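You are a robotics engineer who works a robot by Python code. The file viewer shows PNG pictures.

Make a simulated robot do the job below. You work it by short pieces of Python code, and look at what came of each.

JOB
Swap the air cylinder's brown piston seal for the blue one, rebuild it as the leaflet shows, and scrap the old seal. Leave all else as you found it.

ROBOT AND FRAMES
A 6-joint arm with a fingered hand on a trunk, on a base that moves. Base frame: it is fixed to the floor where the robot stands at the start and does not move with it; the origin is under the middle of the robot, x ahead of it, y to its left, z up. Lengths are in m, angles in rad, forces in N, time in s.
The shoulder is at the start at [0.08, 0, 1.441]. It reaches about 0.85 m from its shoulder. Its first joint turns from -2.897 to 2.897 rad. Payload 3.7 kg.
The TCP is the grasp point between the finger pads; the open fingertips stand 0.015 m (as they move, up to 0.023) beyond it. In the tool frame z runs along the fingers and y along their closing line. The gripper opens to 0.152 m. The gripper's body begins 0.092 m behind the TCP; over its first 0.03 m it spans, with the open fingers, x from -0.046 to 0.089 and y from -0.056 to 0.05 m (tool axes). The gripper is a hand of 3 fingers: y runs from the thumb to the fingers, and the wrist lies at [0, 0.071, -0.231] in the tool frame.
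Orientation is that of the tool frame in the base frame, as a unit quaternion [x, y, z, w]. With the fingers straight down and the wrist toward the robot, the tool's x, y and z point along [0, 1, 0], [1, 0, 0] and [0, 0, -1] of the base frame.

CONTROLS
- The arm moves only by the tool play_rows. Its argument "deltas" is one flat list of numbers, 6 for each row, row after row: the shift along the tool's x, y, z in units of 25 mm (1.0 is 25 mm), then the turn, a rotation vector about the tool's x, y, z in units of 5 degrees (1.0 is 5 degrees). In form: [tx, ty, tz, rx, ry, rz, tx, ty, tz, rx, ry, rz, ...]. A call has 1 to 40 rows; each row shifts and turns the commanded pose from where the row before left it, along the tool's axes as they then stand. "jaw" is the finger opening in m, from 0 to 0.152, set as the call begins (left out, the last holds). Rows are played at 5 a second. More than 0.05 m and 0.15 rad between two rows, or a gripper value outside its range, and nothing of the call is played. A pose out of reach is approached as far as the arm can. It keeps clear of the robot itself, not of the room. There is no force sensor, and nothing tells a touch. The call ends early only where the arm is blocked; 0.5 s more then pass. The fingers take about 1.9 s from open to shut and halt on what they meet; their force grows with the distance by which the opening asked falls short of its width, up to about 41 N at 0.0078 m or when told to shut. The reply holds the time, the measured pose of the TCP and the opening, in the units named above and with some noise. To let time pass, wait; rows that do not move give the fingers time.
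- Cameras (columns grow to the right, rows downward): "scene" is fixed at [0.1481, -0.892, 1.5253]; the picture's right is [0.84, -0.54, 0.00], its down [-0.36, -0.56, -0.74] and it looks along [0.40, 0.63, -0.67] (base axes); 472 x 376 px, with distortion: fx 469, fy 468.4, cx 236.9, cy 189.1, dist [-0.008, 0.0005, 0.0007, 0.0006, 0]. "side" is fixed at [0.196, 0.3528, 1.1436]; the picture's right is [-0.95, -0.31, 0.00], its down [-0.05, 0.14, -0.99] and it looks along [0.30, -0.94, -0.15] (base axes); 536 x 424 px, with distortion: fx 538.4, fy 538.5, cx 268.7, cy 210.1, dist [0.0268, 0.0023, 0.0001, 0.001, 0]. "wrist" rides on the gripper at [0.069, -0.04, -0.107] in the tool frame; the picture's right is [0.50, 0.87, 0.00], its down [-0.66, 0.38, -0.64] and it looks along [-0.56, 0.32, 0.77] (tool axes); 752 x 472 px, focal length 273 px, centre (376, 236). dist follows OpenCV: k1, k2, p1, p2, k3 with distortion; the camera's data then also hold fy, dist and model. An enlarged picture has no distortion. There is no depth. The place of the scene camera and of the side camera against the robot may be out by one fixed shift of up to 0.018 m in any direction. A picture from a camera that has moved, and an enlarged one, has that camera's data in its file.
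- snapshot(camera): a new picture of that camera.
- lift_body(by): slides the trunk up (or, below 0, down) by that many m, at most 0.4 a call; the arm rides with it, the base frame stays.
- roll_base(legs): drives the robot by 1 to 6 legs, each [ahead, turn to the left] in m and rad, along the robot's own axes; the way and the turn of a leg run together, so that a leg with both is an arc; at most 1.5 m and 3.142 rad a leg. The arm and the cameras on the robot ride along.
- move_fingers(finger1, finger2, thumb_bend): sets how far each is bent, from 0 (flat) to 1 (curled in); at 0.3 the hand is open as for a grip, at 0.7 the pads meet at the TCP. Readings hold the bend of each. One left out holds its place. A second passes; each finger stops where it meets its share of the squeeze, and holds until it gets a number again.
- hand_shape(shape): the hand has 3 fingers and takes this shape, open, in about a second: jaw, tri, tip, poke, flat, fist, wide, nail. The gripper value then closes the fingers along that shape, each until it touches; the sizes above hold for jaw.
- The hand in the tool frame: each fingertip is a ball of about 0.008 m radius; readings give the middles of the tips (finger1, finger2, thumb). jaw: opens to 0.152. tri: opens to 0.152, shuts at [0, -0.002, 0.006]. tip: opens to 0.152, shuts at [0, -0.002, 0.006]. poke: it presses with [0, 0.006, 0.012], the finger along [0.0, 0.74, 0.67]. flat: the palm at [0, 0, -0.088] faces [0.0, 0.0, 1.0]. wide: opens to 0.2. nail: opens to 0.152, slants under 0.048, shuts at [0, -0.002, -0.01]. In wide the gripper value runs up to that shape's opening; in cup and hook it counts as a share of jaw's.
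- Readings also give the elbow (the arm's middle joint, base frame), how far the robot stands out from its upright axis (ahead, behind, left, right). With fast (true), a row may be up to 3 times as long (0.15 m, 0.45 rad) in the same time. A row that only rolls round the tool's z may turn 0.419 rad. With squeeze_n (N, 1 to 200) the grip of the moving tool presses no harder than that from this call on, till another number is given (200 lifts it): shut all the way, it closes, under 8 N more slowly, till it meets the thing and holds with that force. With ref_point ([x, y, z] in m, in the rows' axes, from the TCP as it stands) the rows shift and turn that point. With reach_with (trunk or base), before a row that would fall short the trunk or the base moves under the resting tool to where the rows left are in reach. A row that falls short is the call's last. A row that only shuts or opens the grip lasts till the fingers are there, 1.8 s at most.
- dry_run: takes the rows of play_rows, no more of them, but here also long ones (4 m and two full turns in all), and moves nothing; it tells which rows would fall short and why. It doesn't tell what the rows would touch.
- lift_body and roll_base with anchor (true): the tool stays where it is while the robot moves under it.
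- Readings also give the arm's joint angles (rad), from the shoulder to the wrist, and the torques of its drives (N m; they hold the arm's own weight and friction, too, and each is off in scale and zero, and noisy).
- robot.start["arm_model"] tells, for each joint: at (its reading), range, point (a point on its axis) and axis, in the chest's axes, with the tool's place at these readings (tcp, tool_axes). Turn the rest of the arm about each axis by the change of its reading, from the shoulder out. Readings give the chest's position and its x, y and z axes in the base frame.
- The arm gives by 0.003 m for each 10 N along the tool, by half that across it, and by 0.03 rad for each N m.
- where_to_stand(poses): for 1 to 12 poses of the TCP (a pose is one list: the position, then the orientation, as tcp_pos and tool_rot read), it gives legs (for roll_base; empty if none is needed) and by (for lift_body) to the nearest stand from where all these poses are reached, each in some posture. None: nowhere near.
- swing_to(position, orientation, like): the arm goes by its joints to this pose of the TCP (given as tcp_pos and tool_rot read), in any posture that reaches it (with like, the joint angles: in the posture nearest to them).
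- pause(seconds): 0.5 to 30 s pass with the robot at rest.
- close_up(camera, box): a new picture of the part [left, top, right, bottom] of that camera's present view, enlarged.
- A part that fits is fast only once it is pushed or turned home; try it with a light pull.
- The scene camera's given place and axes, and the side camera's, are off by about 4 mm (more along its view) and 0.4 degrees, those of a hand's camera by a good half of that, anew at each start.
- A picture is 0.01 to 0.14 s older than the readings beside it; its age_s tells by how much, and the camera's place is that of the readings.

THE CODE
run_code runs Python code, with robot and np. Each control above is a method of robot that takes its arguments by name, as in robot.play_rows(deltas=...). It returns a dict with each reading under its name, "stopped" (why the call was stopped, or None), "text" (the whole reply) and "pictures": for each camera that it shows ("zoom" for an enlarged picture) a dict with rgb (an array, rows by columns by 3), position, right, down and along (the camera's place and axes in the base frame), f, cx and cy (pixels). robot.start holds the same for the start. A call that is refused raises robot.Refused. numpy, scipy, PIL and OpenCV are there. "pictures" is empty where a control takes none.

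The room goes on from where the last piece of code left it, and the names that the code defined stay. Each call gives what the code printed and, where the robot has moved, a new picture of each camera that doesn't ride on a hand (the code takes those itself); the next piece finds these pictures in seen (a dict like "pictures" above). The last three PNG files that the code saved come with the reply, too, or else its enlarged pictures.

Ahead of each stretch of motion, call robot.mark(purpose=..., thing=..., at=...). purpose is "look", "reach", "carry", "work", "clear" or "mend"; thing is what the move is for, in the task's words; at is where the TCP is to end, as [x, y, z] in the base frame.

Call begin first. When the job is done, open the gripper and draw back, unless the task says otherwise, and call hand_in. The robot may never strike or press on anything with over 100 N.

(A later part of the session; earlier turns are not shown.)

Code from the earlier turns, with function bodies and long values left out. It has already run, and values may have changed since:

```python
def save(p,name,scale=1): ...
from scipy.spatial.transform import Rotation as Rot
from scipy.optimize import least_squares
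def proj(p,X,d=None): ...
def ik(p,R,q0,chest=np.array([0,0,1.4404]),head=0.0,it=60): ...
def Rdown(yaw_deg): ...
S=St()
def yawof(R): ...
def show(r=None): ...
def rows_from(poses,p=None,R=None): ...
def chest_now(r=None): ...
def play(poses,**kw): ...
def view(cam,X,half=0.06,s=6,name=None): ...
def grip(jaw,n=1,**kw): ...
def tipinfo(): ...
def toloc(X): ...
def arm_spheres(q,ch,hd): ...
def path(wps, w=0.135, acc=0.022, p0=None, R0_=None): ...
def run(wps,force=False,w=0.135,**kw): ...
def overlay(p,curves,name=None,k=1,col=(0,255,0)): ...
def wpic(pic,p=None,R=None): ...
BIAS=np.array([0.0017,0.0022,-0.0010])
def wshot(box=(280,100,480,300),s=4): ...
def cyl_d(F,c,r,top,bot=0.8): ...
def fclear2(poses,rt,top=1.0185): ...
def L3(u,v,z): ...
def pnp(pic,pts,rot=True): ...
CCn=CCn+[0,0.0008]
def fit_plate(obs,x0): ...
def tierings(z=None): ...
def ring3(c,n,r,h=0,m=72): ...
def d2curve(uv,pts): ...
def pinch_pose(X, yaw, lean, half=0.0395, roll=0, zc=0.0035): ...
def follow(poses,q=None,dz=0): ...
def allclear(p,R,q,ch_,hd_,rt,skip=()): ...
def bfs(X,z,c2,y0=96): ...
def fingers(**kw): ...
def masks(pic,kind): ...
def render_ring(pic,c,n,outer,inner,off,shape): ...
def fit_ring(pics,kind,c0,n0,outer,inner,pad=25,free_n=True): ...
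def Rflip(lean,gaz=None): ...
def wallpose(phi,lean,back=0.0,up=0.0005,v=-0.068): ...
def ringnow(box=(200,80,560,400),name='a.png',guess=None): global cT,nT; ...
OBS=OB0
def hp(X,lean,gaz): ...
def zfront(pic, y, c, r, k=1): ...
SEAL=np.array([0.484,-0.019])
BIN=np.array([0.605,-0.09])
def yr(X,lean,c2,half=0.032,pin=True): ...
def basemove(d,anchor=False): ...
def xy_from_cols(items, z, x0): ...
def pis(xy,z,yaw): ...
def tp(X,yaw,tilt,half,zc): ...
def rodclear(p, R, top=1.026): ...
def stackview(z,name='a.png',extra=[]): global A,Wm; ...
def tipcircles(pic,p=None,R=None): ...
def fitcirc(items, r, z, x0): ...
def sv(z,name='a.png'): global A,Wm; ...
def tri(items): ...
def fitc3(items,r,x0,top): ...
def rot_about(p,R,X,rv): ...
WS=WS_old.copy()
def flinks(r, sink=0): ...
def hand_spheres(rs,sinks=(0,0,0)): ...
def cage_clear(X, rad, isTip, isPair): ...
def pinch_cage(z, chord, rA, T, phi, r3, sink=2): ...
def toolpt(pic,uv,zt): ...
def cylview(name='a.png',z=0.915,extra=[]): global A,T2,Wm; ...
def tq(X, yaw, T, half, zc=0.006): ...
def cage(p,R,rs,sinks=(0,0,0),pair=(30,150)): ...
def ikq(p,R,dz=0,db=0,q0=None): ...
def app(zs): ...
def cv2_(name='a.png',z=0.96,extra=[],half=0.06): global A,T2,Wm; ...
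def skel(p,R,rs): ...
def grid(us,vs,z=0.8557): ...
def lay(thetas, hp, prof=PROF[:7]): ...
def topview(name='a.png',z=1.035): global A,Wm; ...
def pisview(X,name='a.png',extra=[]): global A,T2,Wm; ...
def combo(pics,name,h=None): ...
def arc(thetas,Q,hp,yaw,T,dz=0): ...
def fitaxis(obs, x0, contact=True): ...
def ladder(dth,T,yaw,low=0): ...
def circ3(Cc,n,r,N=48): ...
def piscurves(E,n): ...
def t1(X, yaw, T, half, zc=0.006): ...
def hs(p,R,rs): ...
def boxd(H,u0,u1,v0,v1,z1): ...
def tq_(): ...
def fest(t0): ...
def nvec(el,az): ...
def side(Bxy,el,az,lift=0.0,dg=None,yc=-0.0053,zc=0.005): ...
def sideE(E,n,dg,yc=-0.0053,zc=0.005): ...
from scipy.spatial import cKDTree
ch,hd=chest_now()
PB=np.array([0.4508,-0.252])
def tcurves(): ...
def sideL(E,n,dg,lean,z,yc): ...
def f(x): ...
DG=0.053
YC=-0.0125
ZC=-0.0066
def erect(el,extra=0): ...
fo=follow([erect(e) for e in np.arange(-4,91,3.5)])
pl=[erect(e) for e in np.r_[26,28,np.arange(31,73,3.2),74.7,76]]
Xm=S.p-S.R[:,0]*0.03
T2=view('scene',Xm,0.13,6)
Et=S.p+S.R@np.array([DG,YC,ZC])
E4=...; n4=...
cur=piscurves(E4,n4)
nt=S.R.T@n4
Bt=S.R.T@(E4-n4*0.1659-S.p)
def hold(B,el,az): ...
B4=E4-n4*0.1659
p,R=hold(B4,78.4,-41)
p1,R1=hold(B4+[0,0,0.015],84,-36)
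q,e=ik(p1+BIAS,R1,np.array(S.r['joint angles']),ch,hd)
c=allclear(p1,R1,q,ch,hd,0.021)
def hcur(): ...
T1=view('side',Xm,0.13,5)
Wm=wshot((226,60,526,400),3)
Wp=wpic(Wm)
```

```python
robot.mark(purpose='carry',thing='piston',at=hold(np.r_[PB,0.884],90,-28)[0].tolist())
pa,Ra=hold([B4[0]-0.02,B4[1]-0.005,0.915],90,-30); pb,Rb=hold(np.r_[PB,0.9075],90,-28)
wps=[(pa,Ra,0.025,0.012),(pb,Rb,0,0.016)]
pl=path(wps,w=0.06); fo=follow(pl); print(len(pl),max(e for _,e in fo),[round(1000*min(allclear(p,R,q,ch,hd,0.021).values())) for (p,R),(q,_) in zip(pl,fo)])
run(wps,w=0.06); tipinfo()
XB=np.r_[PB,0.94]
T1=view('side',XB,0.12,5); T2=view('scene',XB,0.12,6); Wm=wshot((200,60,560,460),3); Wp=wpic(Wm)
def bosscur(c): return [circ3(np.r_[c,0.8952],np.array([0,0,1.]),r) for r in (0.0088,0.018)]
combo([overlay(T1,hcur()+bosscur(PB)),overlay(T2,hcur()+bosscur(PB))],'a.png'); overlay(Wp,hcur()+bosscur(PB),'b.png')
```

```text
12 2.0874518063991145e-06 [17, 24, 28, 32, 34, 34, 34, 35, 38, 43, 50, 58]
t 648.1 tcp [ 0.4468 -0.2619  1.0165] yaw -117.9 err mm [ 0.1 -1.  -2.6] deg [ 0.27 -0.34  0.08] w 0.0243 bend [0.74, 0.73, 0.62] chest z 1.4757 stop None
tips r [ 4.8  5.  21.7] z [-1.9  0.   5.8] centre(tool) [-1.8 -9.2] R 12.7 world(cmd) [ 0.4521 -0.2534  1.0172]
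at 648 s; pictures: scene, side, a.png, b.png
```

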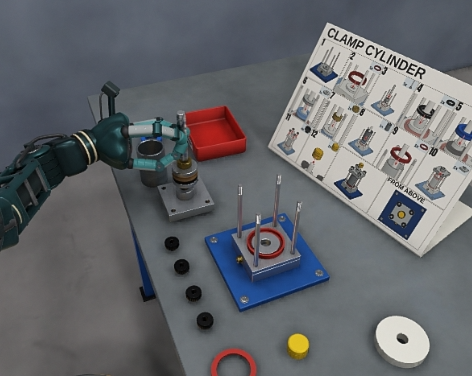

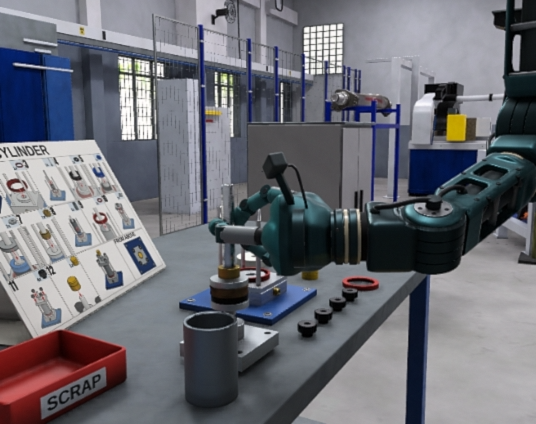

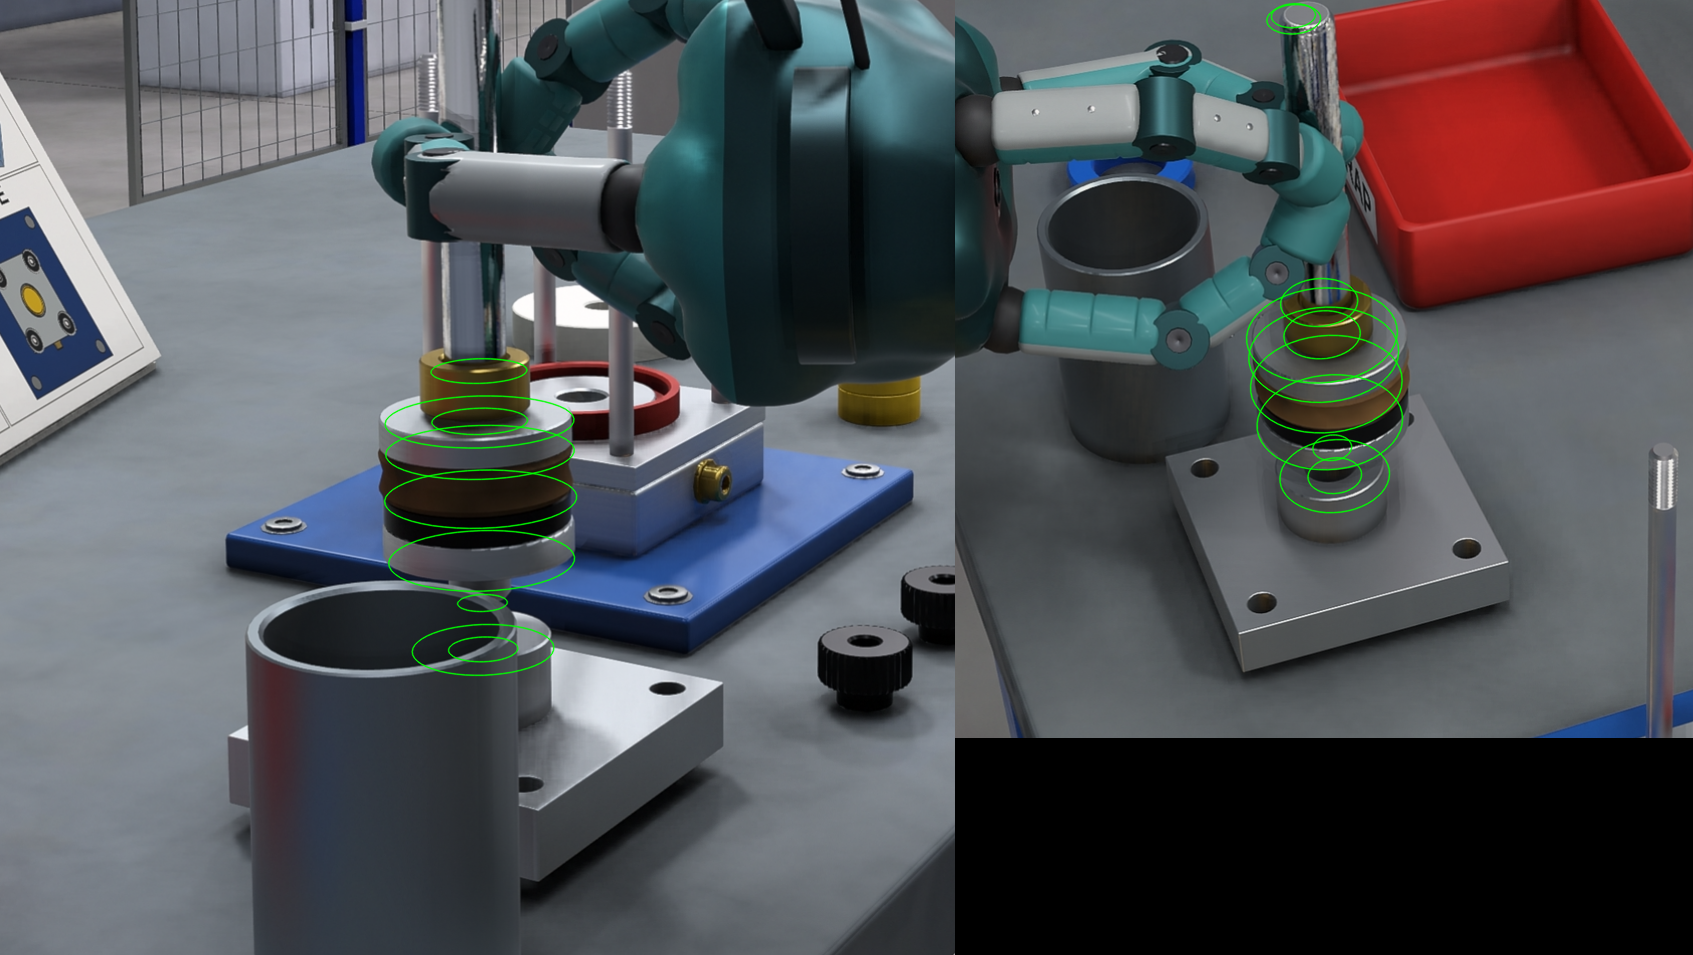

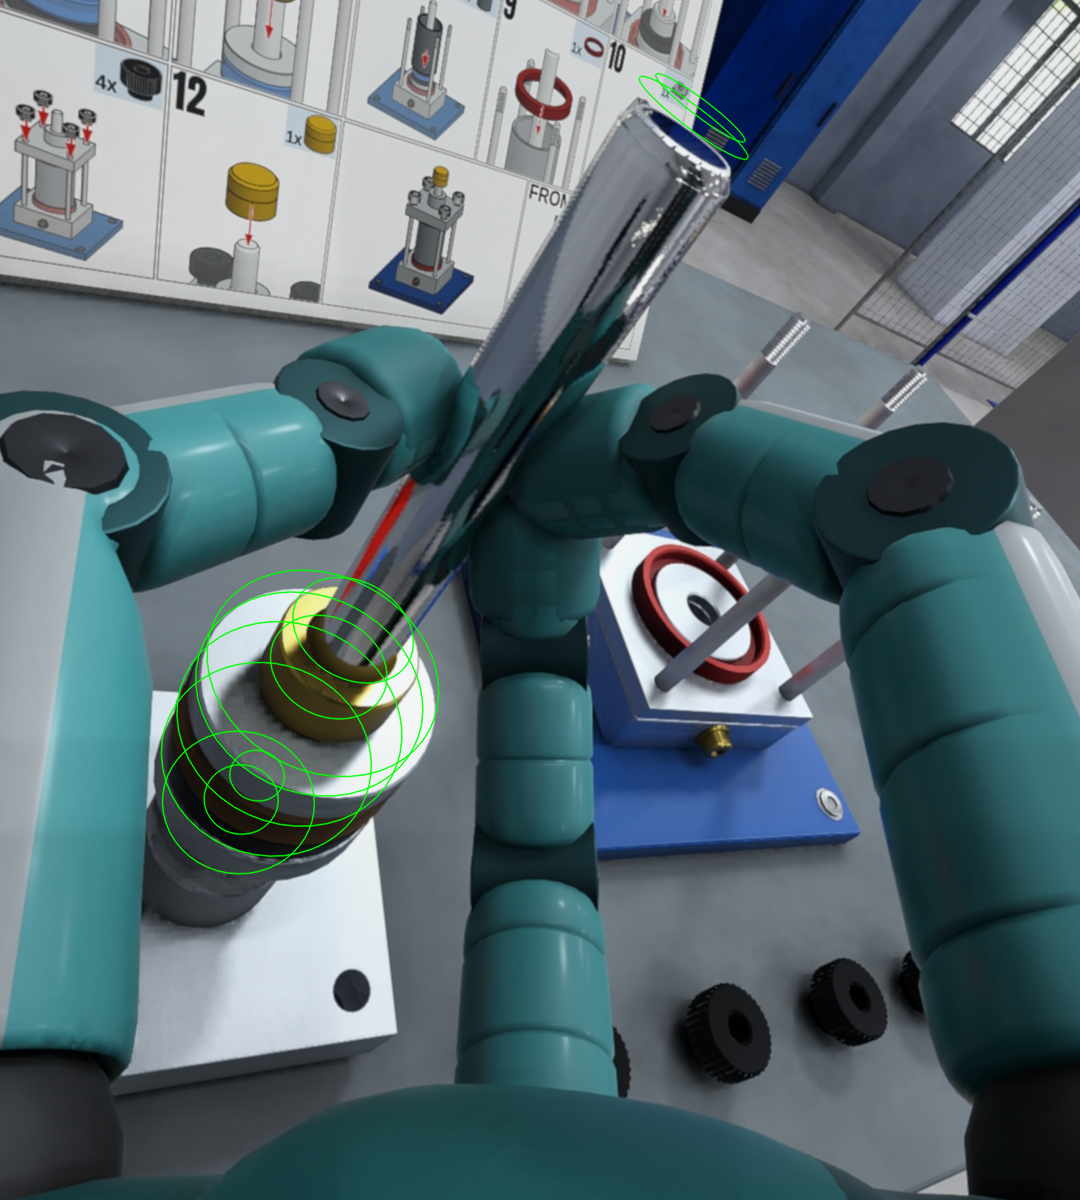

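```python
Xs=np.r_[PB,0.915]
a=view('side',Xs,0.045,6); b=view('scene',Xs,0.045,6)
ez=np.array([0,0,1.])
def cv(c,cb,zf,zb): return [circ3(np.r_[c,zf+h],ez,r) for h,r in ((0,0.0237),(0.008,0.0237),(0.036,0.0237),(-0.0102,0.00775))]+[circ3(np.r_[cb,zb+h],ez,0.0177) for h in (0,-0.0197)]
combo([overlay(a,cv(PB+[0.0015,-0.001],PB+[0.0003,0.001],0.9205,0.898),k=2),overlay(b,cv(PB+[0.0015,-0.001],PB+[0.0003,0.001],0.9205,0.898),k=3)],'a.png')
```

```text
at 648 s; pictures: a.png
```

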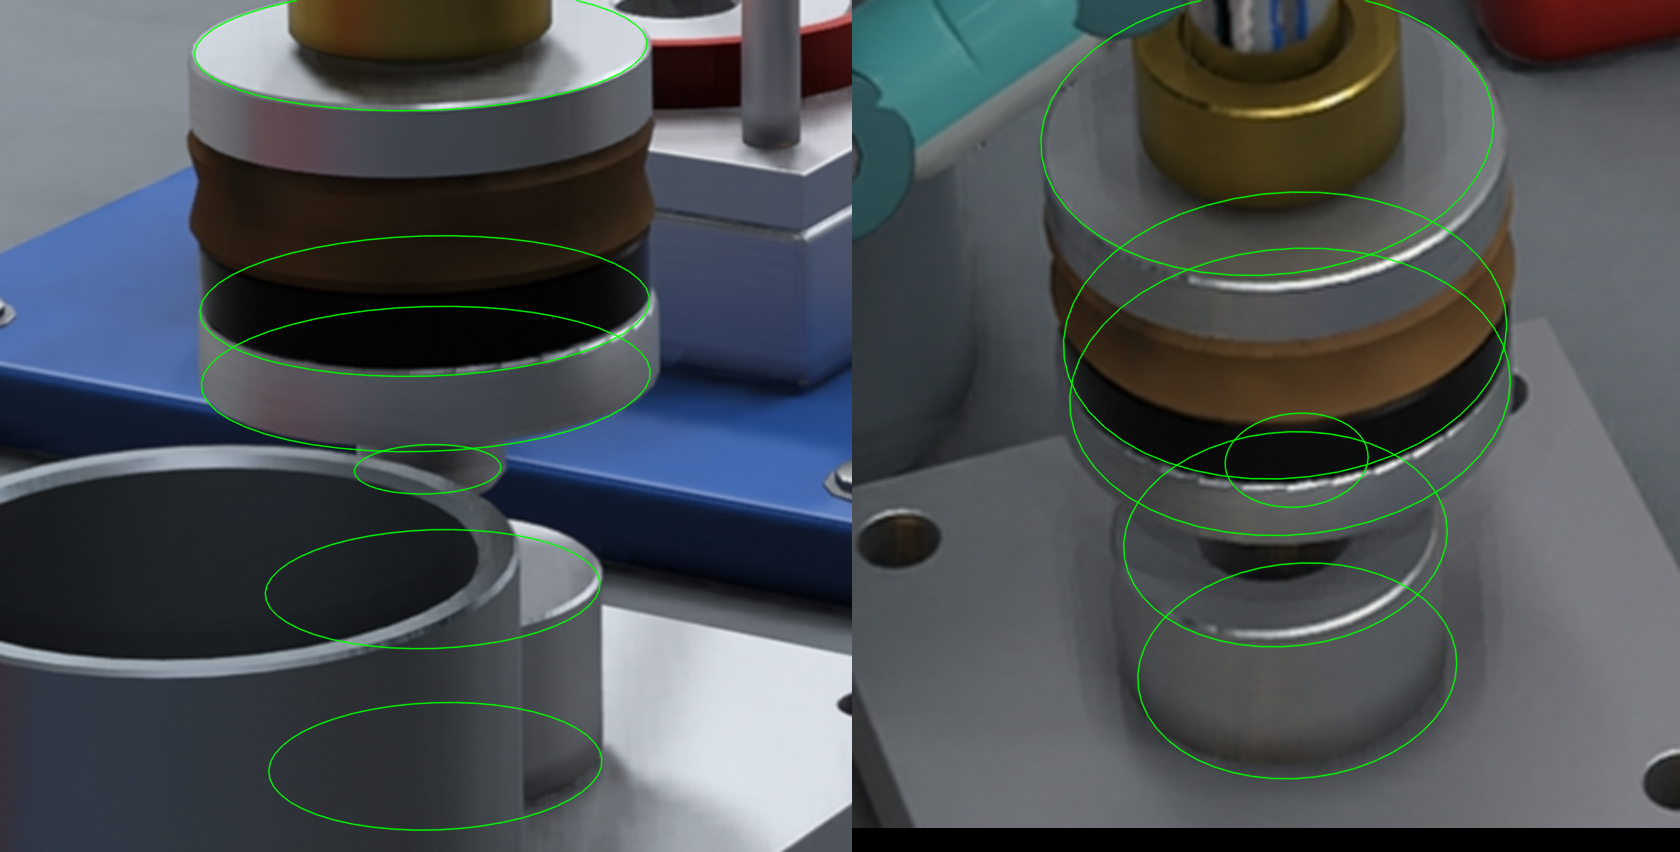

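```python
p1=S.p+np.array([-0.0011,0.0043,-0.0065])
run([(p1,S.R,0,0.005)])
a=view('side',Xs,0.045,6); b=view('scene',Xs,0.045,6)
cb=PB+[0.0000,0.0018]
combo([overlay(a,cv(cb,cb,0.914,0.8995),k=2),overlay(b,cv(cb,cb,0.914,0.8995),k=3)],'a.png')
```

```text
t 649.0 tcp [ 0.445  -0.256   1.0112] yaw -117.7 err mm [-0.6  0.6 -1.4] deg [ 0.19 -0.32  0.31] w 0.0243 bend [0.74, 0.73, 0.62] chest z 1.4765 stop None
at 649 s; pictures: scene, side, a.png
```

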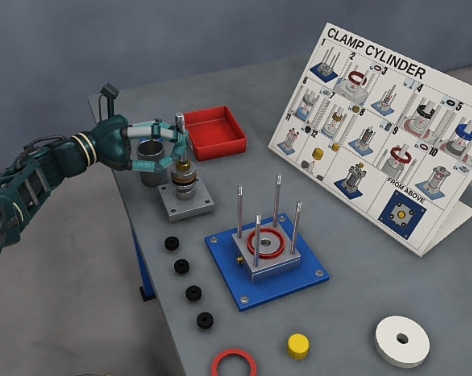

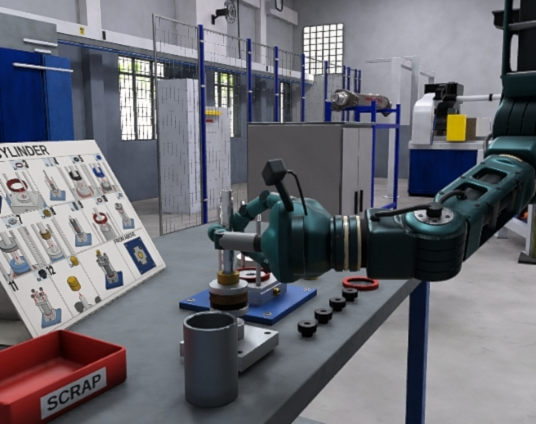

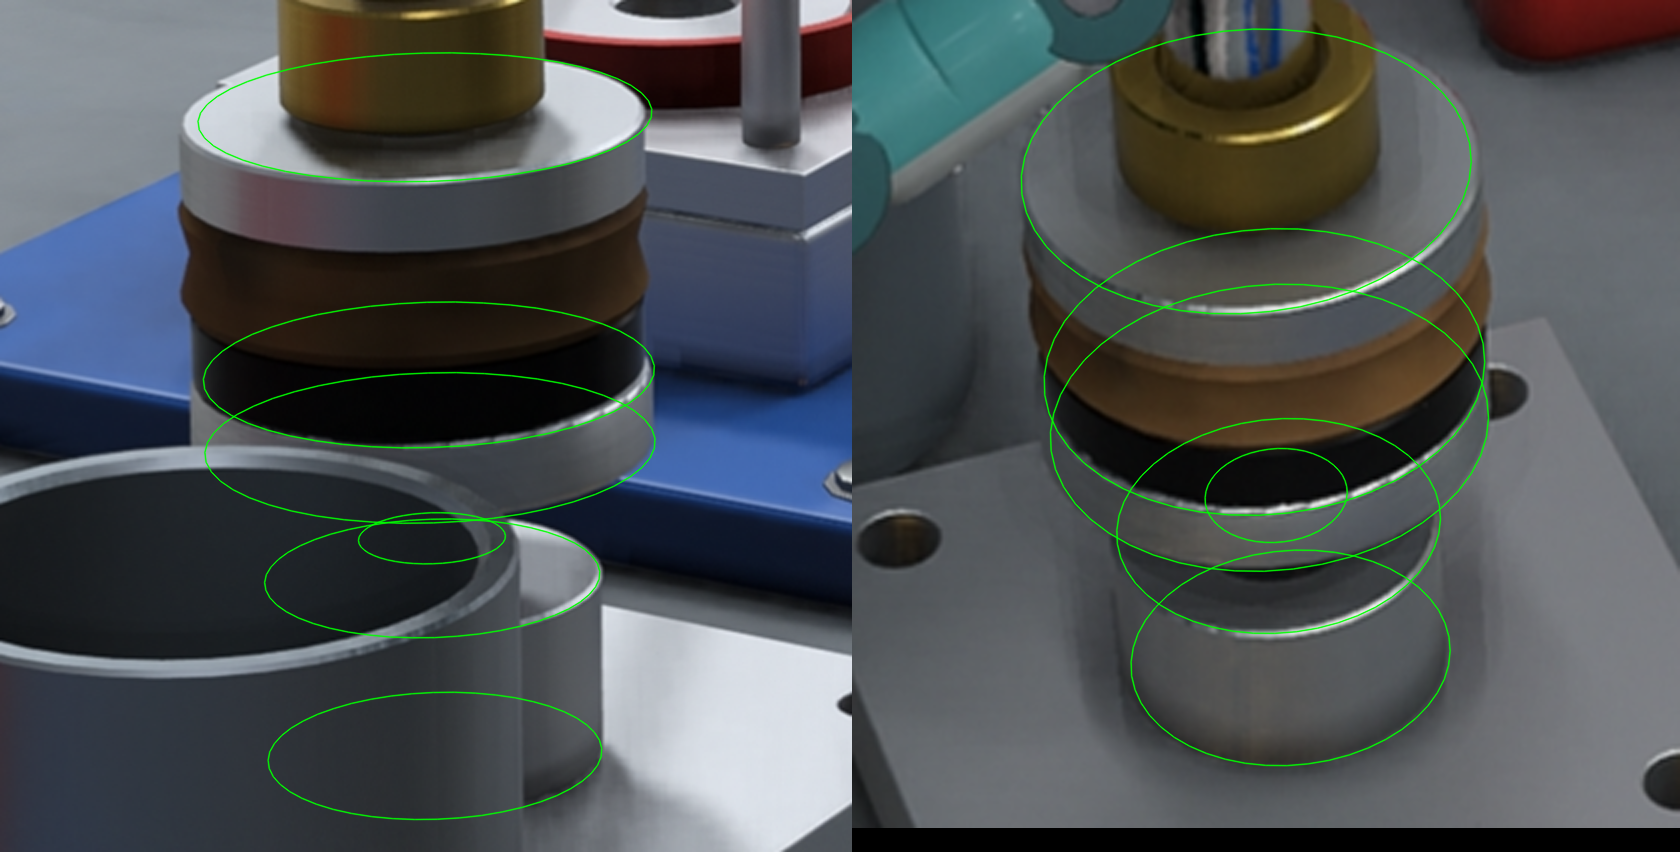

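```python
run([(S.p+np.array([0,0,-0.015]),S.R,0,0.005)]); tipinfo(); print(tq_())
T1=view('side',XB,0.12,5); T2=view('scene',XB,0.12,6)
def upc(c,zf): return [circ3(np.r_[c,zf+h],ez,r) for h,r in ((0,0.024),(0.0363,0.024),(0.0493,0.0135),(0.1545,0.0065))]
combo([overlay(T1,upc(cb,0.8995)),overlay(T2,upc(cb,0.8995))],'a.png')
```

```text
t 650.0 tcp [ 0.4451 -0.2544  0.9979] yaw -117.9 err mm [-0.5  2.2  0.3] deg [ 0.11 -0.3   0.08] w 0.0243 bend [0.74, 0.73, 0.62] chest z 1.4765 stop None
tips r [ 4.8  5.  21.7] z [-1.9  0.   5.8] centre(tool) [-1.8 -9.2] R 12.7 world(cmd) [ 0.451  -0.2491  0.9957]
[-0.12  6.52 -0.09  6.56 -1.86 -0.8  -0.31]
at 650 s; pictures: scene, side, a.png
```

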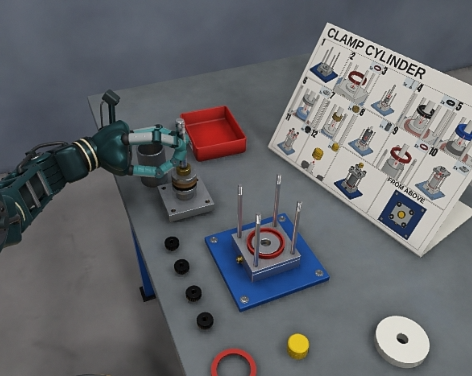

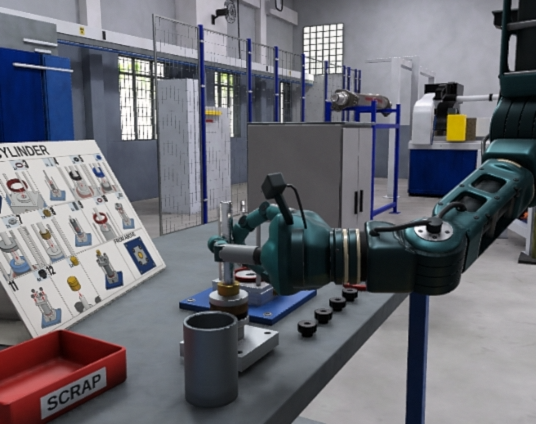

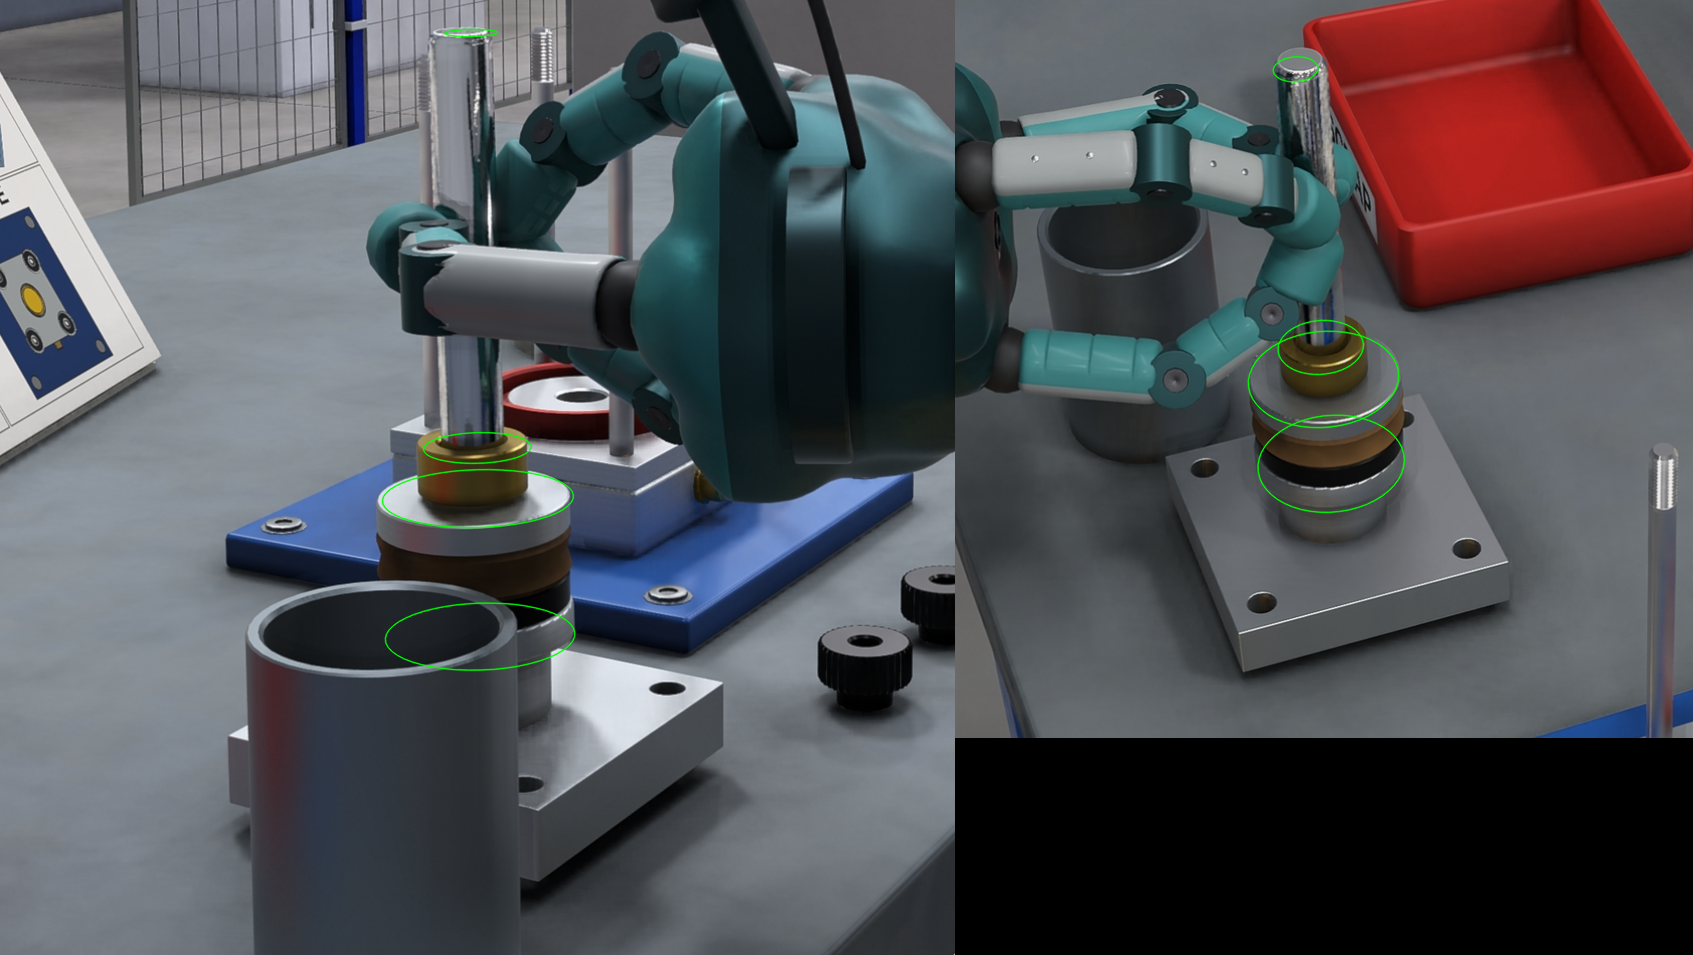

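```python
ch,hd=chest_now(); PBc=PB+np.array([-0.0005,0.0008]); ZF=0.8975
OBS['plate']=(PB,0.061,0.879); OBS['pis']=(PBc,0.0245,0.934); OBS['rod']=(PBc,0.008,1.053)
def iks(p,R,dz=0):
    rad=np.arctan2(p[1]-ch[1],p[0]-ch[0]); y=yawof(R)%360
    q=np.array([-(rad-hd),0.35,0,1.2,-0.6,-1.4,np.clip(np.radians(-(y-np.degrees(rad))+20),-2.9,0)])
    return ik(p+BIAS,R,q,ch+[0,0,dz],hd,it=200)
def window(fn,dz):
    ok=[y for y in range(30,250,5) if iks(*fn(y),dz)[1]<3e-4]
    return (min(ok),max(ok)) if ok else None
tests={'boss pinch lo':lambda y:tq(np.r_[PBc,0.92],y,23,0.0305),'boss pinch hi':lambda y:tq(np.r_[PBc,1.085],y,23,0.0305),
 'stand pinch lo':lambda y:tq(np.r_[WS[:2]+[0.002,-0.014],0.879],y,23,0.0305),'stand pinch hi':lambda y:tq(np.r_[0.54,-0.58,1.085],y,23,0.0305),
 'blue seal':lambda y:(np.array([0.484,-0.019,0.870]),Rdown(y)),'boss top hi':lambda y:(np.r_[PBc,1.085],Rdown(y)),'boss top lo':lambda y:(np.r_[PBc,0.965],Rdown(y)),
 'stand top':lambda y:(np.r_[WS[:2]+[0.002,-0.014],0.89],Rdown(y)),'over cyl':lambda y:(np.r_[CCn,1.07],Rdown(y))}
for k,fn in tests.items(): print(k,[window(fn,dz) for dz in (0,-0.035,-0.068)])
print(SEAL,BIN)
```

```text
boss pinch lo [(55, 190), (80, 190), (100, 190)]
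boss pinch hi [(160, 190), None, None]
stand pinch lo [None, None, None]
stand pinch hi [(75, 145), (85, 145), (100, 145)]
blue seal [(195, 220), (165, 215), (150, 215)]
boss top hi [(135, 190), (150, 190), (170, 185)]
boss top lo [(105, 195), (115, 190), (120, 190)]
stand top [None, (125, 140), (100, 140)]
over cyl [(95, 160), (105, 160), (120, 155)]
[ 0.484 -0.019] [ 0.605 -0.09 ]
at 650 s; pictures: none, as the robot has not moved
```

```python
def pose_pair(pair,X,y,T=23,half=0.0305):
    if pair=='ff': return tq(X,y,T,half)
    if pair=='t2': return tp(X,y,T,half,0.006)
    return t1(X,y,-T,half)
for pair in ('ff','t2','t1'):
    print(pair,'idle azimuth = yaw',{'ff':180,'t2':60,'t1':-60}[pair])
    for nm,X in (('boss lo',np.r_[PBc,0.92]),('boss hi',np.r_[PBc,1.068]),('stand',np.r_[WS[:2],0.879]),('edge',L3(-0.168,0.195,0.864)),('edge-',L3(-0.16,-0.26,0.864)),('cap',np.array([0.435,-0.63,0.885])),('bluecorner',L3(0.064,0.064,0.878))):
        print('   ',nm,[window(lambda y:pose_pair(pair,X,y),dz) for dz in (0,-0.05,-0.1,-0.15)])
print([ (k,S.r[k]) for k in S.r if 'stand' in k or 'out' in k])
```

```text
ff idle azimuth = yaw 180
    boss lo [(55, 190), (90, 190), (115, 190), (150, 190)]
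    boss hi [(145, 190), None, None, None]
    stand [None, None, None, (30, 55)]
    edge [(30, 200), (65, 200), (100, 200), (135, 200)]
    edge- [(30, 110), (30, 110), (30, 110), (40, 110)]
    cap [(30, 135), (30, 135), (35, 135), (60, 130)]
    bluecorner [(30, 110), (30, 170), (45, 165), (70, 165)]
t2 idle azimuth = yaw 60
    boss lo [(90, 180), (100, 185), (105, 185), (115, 190)]
    boss hi [(115, 190), (120, 190), (130, 200), (190, 210)]
    stand [(75, 125), (60, 130), (45, 130), (35, 130)]
    edge [(30, 185), (105, 185), (115, 190), (120, 190)]
    edge- [(30, 100), (30, 100), (30, 105), (30, 105)]
    cap [(30, 125), (30, 125), (40, 125), (50, 130)]
    bluecorner [(70, 160), (55, 160), (60, 160), (75, 165)]
t1 idle azimuth = yaw -60
    boss lo [(110, 210), (80, 205), (125, 200), (135, 195)]
    boss hi [(135, 195), (145, 185), (155, 175), None]
    stand [(150, 160), (130, 155), (120, 150), (110, 145)]
    edge [(30, 225), (115, 225), (135, 220), (145, 215)]
    edge- [(45, 135), (30, 135), (40, 130), (50, 125)]
    cap [(85, 155), (65, 150), (45, 145), (65, 140)]
    bluecorner [(140, 185), (125, 185), (115, 180), (100, 175)]
[("joints allow a turn about the tool's z of", [1.396, -0.175]), ('stands out', [0.384, 0.268, 0.316, 0.304])]
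at 650 s; pictures: none, as the robot has not moved
```

```python
def clear2(p,R,q,rs,skip=()):
    F=np.array([np.r_[X-BIAS,rr] for n_,X,rr in arm_spheres(q,ch,hd) if n_!='hand']+[np.r_[p+R@[0,y,z],rr] for y,z,rr in((0.02,-0.165,0.045),(0.045,-0.2,0.055))]); F=np.r_[F,hs(p,R,rs)[:,:4]]
    o={n_:cyl_d(F,*v) for n_,v in OBS.items() if n_ not in skip}
    ul=toloc(F[:,:3])[:,0]; o['table']=(np.hypot(np.maximum(-0.203-ul,0),np.maximum(F[:,2]-0.8558,0))-F[:,3]).min(); return o
def audit(wps,rs,w=0.135,skip=(),every=1,dz=0,p0=None,R0_=None,q=None):
    pl=path(wps,w=w,p0=p0,R0_=R0_); fo=follow(pl,q=q,dz=dz); o=[]
    for (p,R),(q,e) in zip(pl,fo):
        c=clear2(p,R,q,rs,skip); k=min(c,key=c.get); o.append('%s%d%s'%(k[:4],round(c[k]*1000),'!%d'%round(e*1000) if e>4e-4 else ''))
    Q=np.array([q for q,_ in fo]); print(len(pl),'rows',' '.join(o[::every])); print('q range',Q.min(0).round(2),Q.max(0).round(2),'max step',np.abs(np.diff(Q,axis=0)).max().round(2) if len(Q)>1 else 0); return Q
YS=120; XG=np.r_[PBc,ZF+0.0225]
pP,RP=tp(XG,YS,23,0.030,0.0055); el_=nvec(0,YS+60); print(pP,RP[:,2])
pA_=S.p-S.R[:,2]*0.06+[0,0,0.008]
pB_=pP+el_*0.04+[0,0,0.07]
wps=[(pA_,S.R,0.025,0.02),(pB_,RP,0.025,0.025),(pP+el_*0.008+[0,0,0.018],RP,0,0.012)]
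Q=audit(wps,(43,43,43))
```

```text
[ 0.4322069  -0.2512      0.91829492] [ 3.90731128e-01 -1.64541541e-16 -9.20504853e-01]
24 rows rod14 rod25 pis34 rod36 rod33 rod29 rod25 rod20 rod15 rod10 rod7 rod4 rod4 rod3 rod6 rod12 rod18 rod22 rod26 rod28 rod27 pis21 pis12 pis6
q range [-1.61 -0.17  0.    1.37 -1.8  -1.78 -2.73] [-1.11  0.02  0.    1.92 -0.95 -0.95 -1.27] max step 0.1
at 650 s; pictures: none, as the robot has not moved
```

```python
pA_=S.p-S.R[:,2]*0.075+[0,0,0.008]
pB_=pP+el_*0.055+[0,0,0.07]
wps=[(pA_,S.R,0.03,0.02),(pB_,RP,0.025,0.025),(pP+el_*0.006+[0,0,0.016],RP,0,0.012)]
Q=audit(wps,(44,44,44))
pl=path(wps); d=robot.dry_run(deltas=rows_from(pl)); print(d['text'][:300])
```

```text
26 rows rod14 rod25 pis38 pis44 rod46 rod43 rod40 rod35 rod31 rod26 rod22 rod19 rod18 rod18 rod17 rod19 rod24 rod28 rod32 rod35 rod36 rod33 pis27 pis18 pis10 pis6
q range [-1.66 -0.17  0.    1.37 -1.8  -1.82 -2.73] [-1.11  0.02  0.    1.95 -0.95 -0.95 -1.26] max step 0.1
every row is in reach
fingertips at the last pose, as now bent (base frame): [[0.422, -0.251, 0.933], [0.428, -0.246, 0.935], [0.439, -0.269, 0.932]]
at 650 s; pictures: scene, side
```

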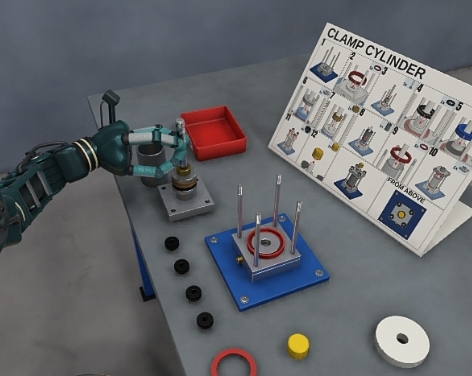

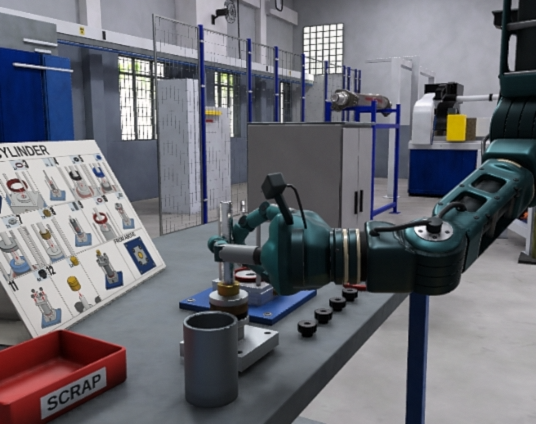

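```python
robot.mark(purpose='clear',thing='piston',at=pA_.tolist())
grip(0.072,n=3)
robot.mark(purpose='reach',thing='brown piston seal',at=pP.tolist())
run(wps); tipinfo()
Wm=wshot((226,60,526,400),3); Wp=wpic(Wm)
def stk(c,zf): return [circ3(np.r_[c,zf+h],ez,r) for h,r in ((0,0.024),(0.0162,0.0243),(0.0284,0.0243),(0.0363,0.0242),(0.0493,0.0137),(0.1,0.008))]
overlay(Wp,stk(PBc,ZF),'b.png')
T1=view('side',XB,0.12,5); T2=view('scene',XB,0.12,6); combo([overlay(T1,upc(cb,0.8995)),overlay(T2,upc(cb,0.8995))],'a.png')
```

```text
t 651.4 tcp [ 0.4451 -0.2542  0.9978] yaw -118.0 err mm [-0.5  2.4  0.2] deg [ 0.35 -0.36 -0.  ] w 0.0733 bend [0.51, 0.51, 0.51] chest z 1.4757 stop None
t 657.1 tcp [ 0.4258 -0.2484  0.9331] yaw 118.0 err mm [-0.4  2.8 -1.2] deg [ 0.44 -0.07  0.04] w 0.0731 bend [0.51, 0.51, 0.51] chest z 1.4757 stop None
tips r [44.  43.5 44.7] z [5.7 6.  6. ] centre(tool) [ 0.3 -0.6] R 44.1 world(cmd) [ 0.4286 -0.2519  0.9289]
at 657 s; pictures: scene, side, b.png, a.png
```

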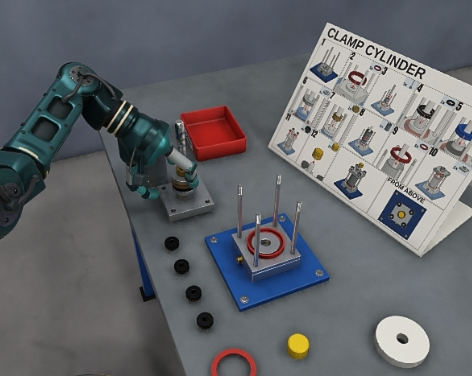

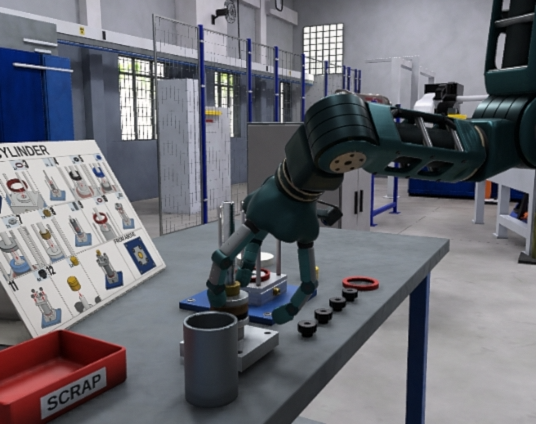

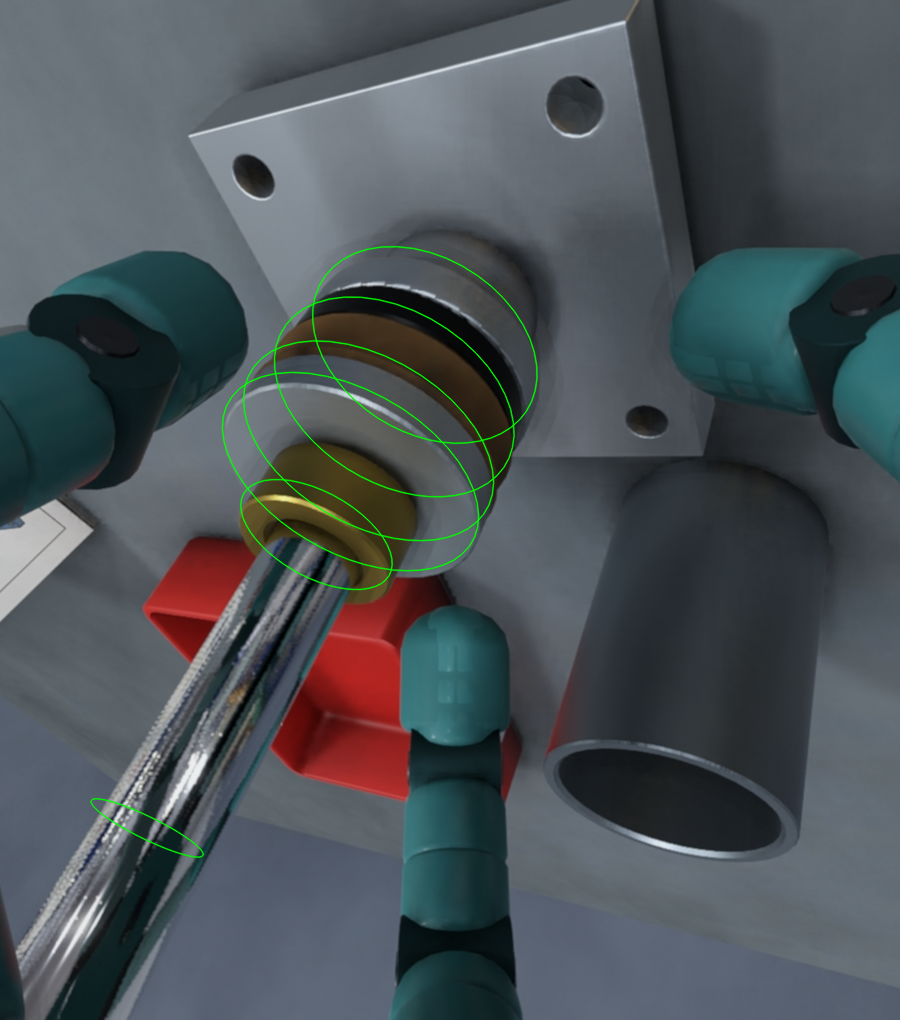

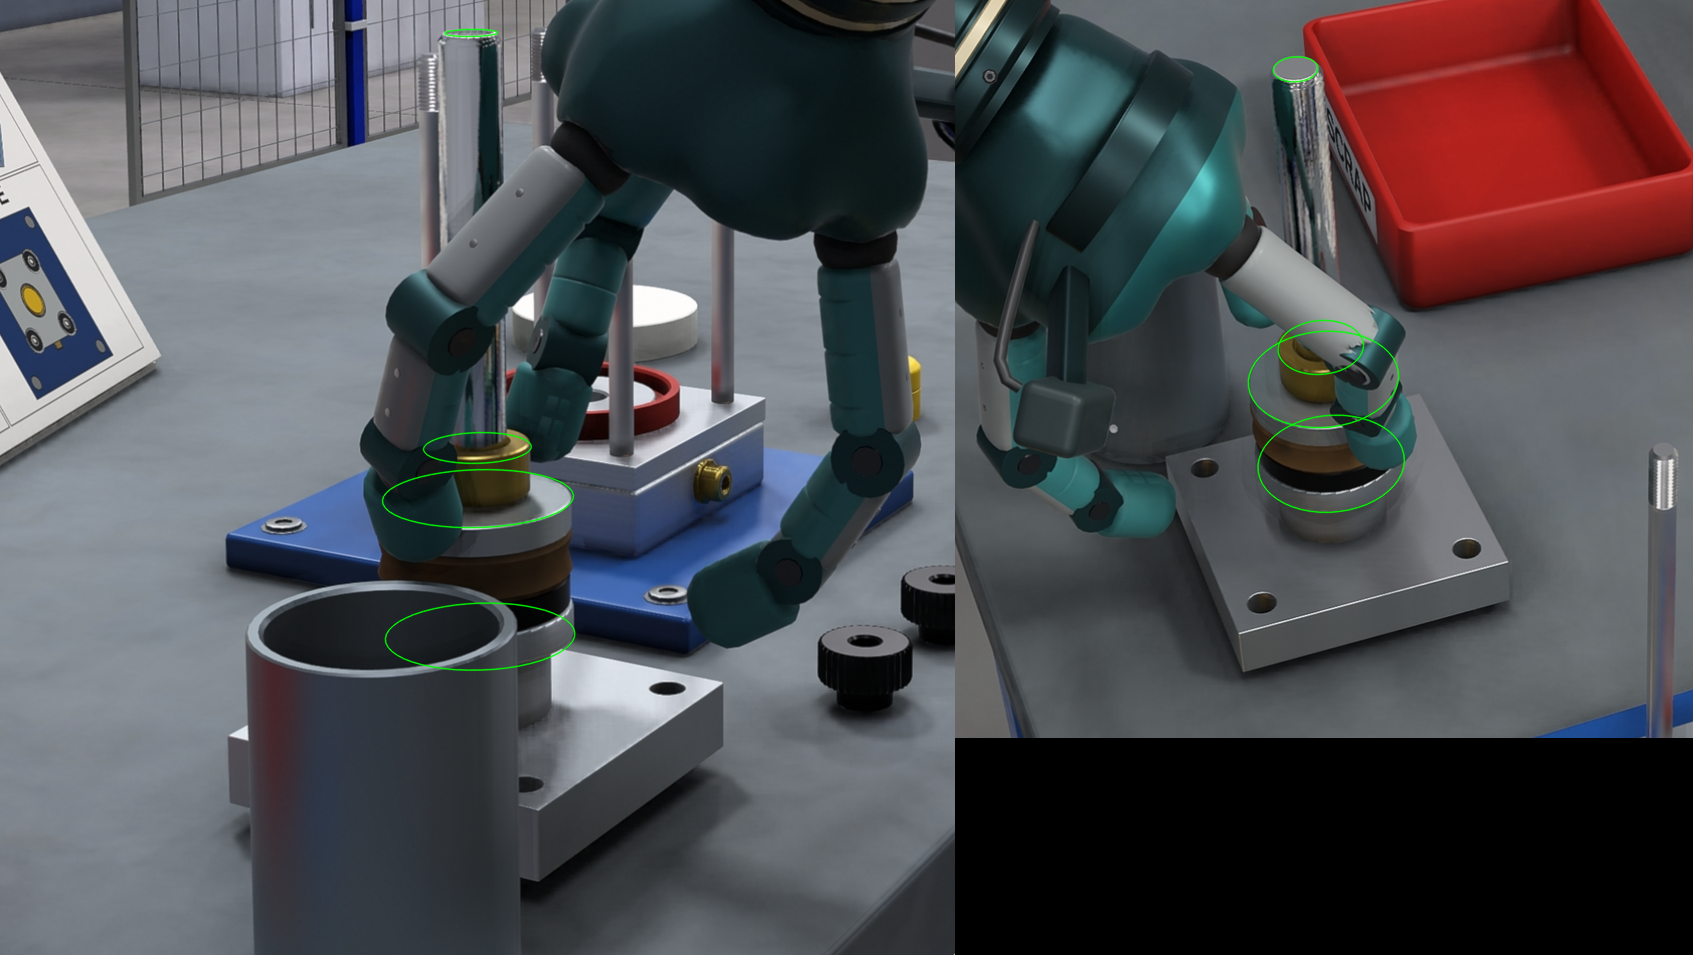

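```python
def fit_plate(Wp,uvs,sg,x0):
    def f(x):
        a=np.radians(x[3]); c,s=np.cos(a),np.sin(a)
        X=np.array([[x[0]/1000+0.0346*(u*c-v*s),x[1]/1000+0.0346*(u*s+v*c),x[2]/1000] for u,v in sg]); return (proj(Wp,X,None)-uvs).ravel()
    s=least_squares(f,x0); print('plate',s.x.round(1),np.round(s.fun,1)); return s.x
fit_plate(Wp,np.array([(253,177),(575,106),(647,421)],float),[(1,-1),(-1,-1),(-1,1)],[450,-251,878,-12])
def fit_circ(Wp,pts,r,x0,zfix=None):
    def f(x):
        uv=proj(Wp,circ3(np.r_[x[:2],x[2] if zfix is None else zfix*1000]/1000,ez,r,720),None); return cKDTree(uv).query(np.array(pts,float))[0]
    s=least_squares(f,x0,diff_step=2e-4); print('circle',s.x.round(1),np.round(s.fun,1)); return s.x
m=wshot((286,130,416,270),6); mp=wpic(m)
overlay(mp,stk(PBc+[0.0005,0.0025],ZF+0.001),'b.png')
```

```text
plate [ 449.  -250.5  879.6  -11.5] [ 0.7 -0.  -0.3 -0.6 -0.3  0.8]
at 657 s; pictures: b.png
```

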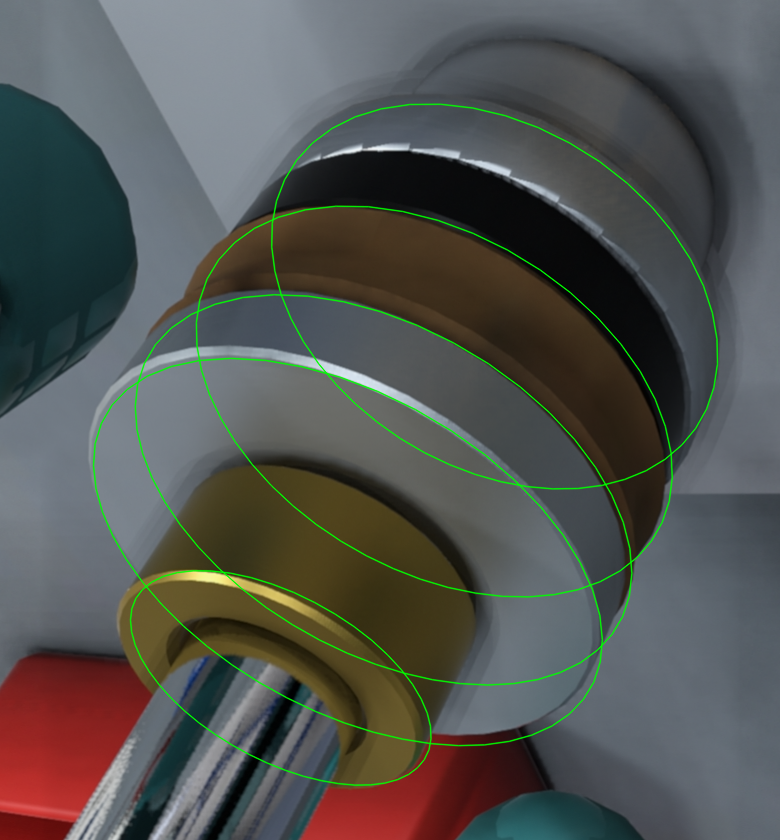

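```python
PBc=np.array([0.4497,-0.2502]); ZF=0.899; XG=np.r_[PBc,ZF+0.0223]
pP,RP=tp(XG,YS,23,0.030,0.006)
run([(pP,RP,0,0.007)],squeeze_n=18); tipinfo()
m=wshot((246,120,446,340),5); mp=wpic(m)
overlay(mp,stk(PBc,ZF),'b.png')
save(view('side',XG,0.06,6),'a.png')
```

```text
t 658.0 tcp [ 0.4321 -0.2492  0.9189] yaw 117.8 err mm [ 0.7  1.  -1.2] deg [ 0.5  -0.16 -0.1 ] w 0.0731 bend [0.51, 0.51, 0.51] chest z 1.4757 stop None
tips r [44.  43.5 44.7] z [5.7 6.  6. ] centre(tool) [ 0.3 -0.6] R 44.1 world(cmd) [ 0.4338 -0.2509  0.9146]
at 658 s; pictures: scene, side, b.png, a.png
```

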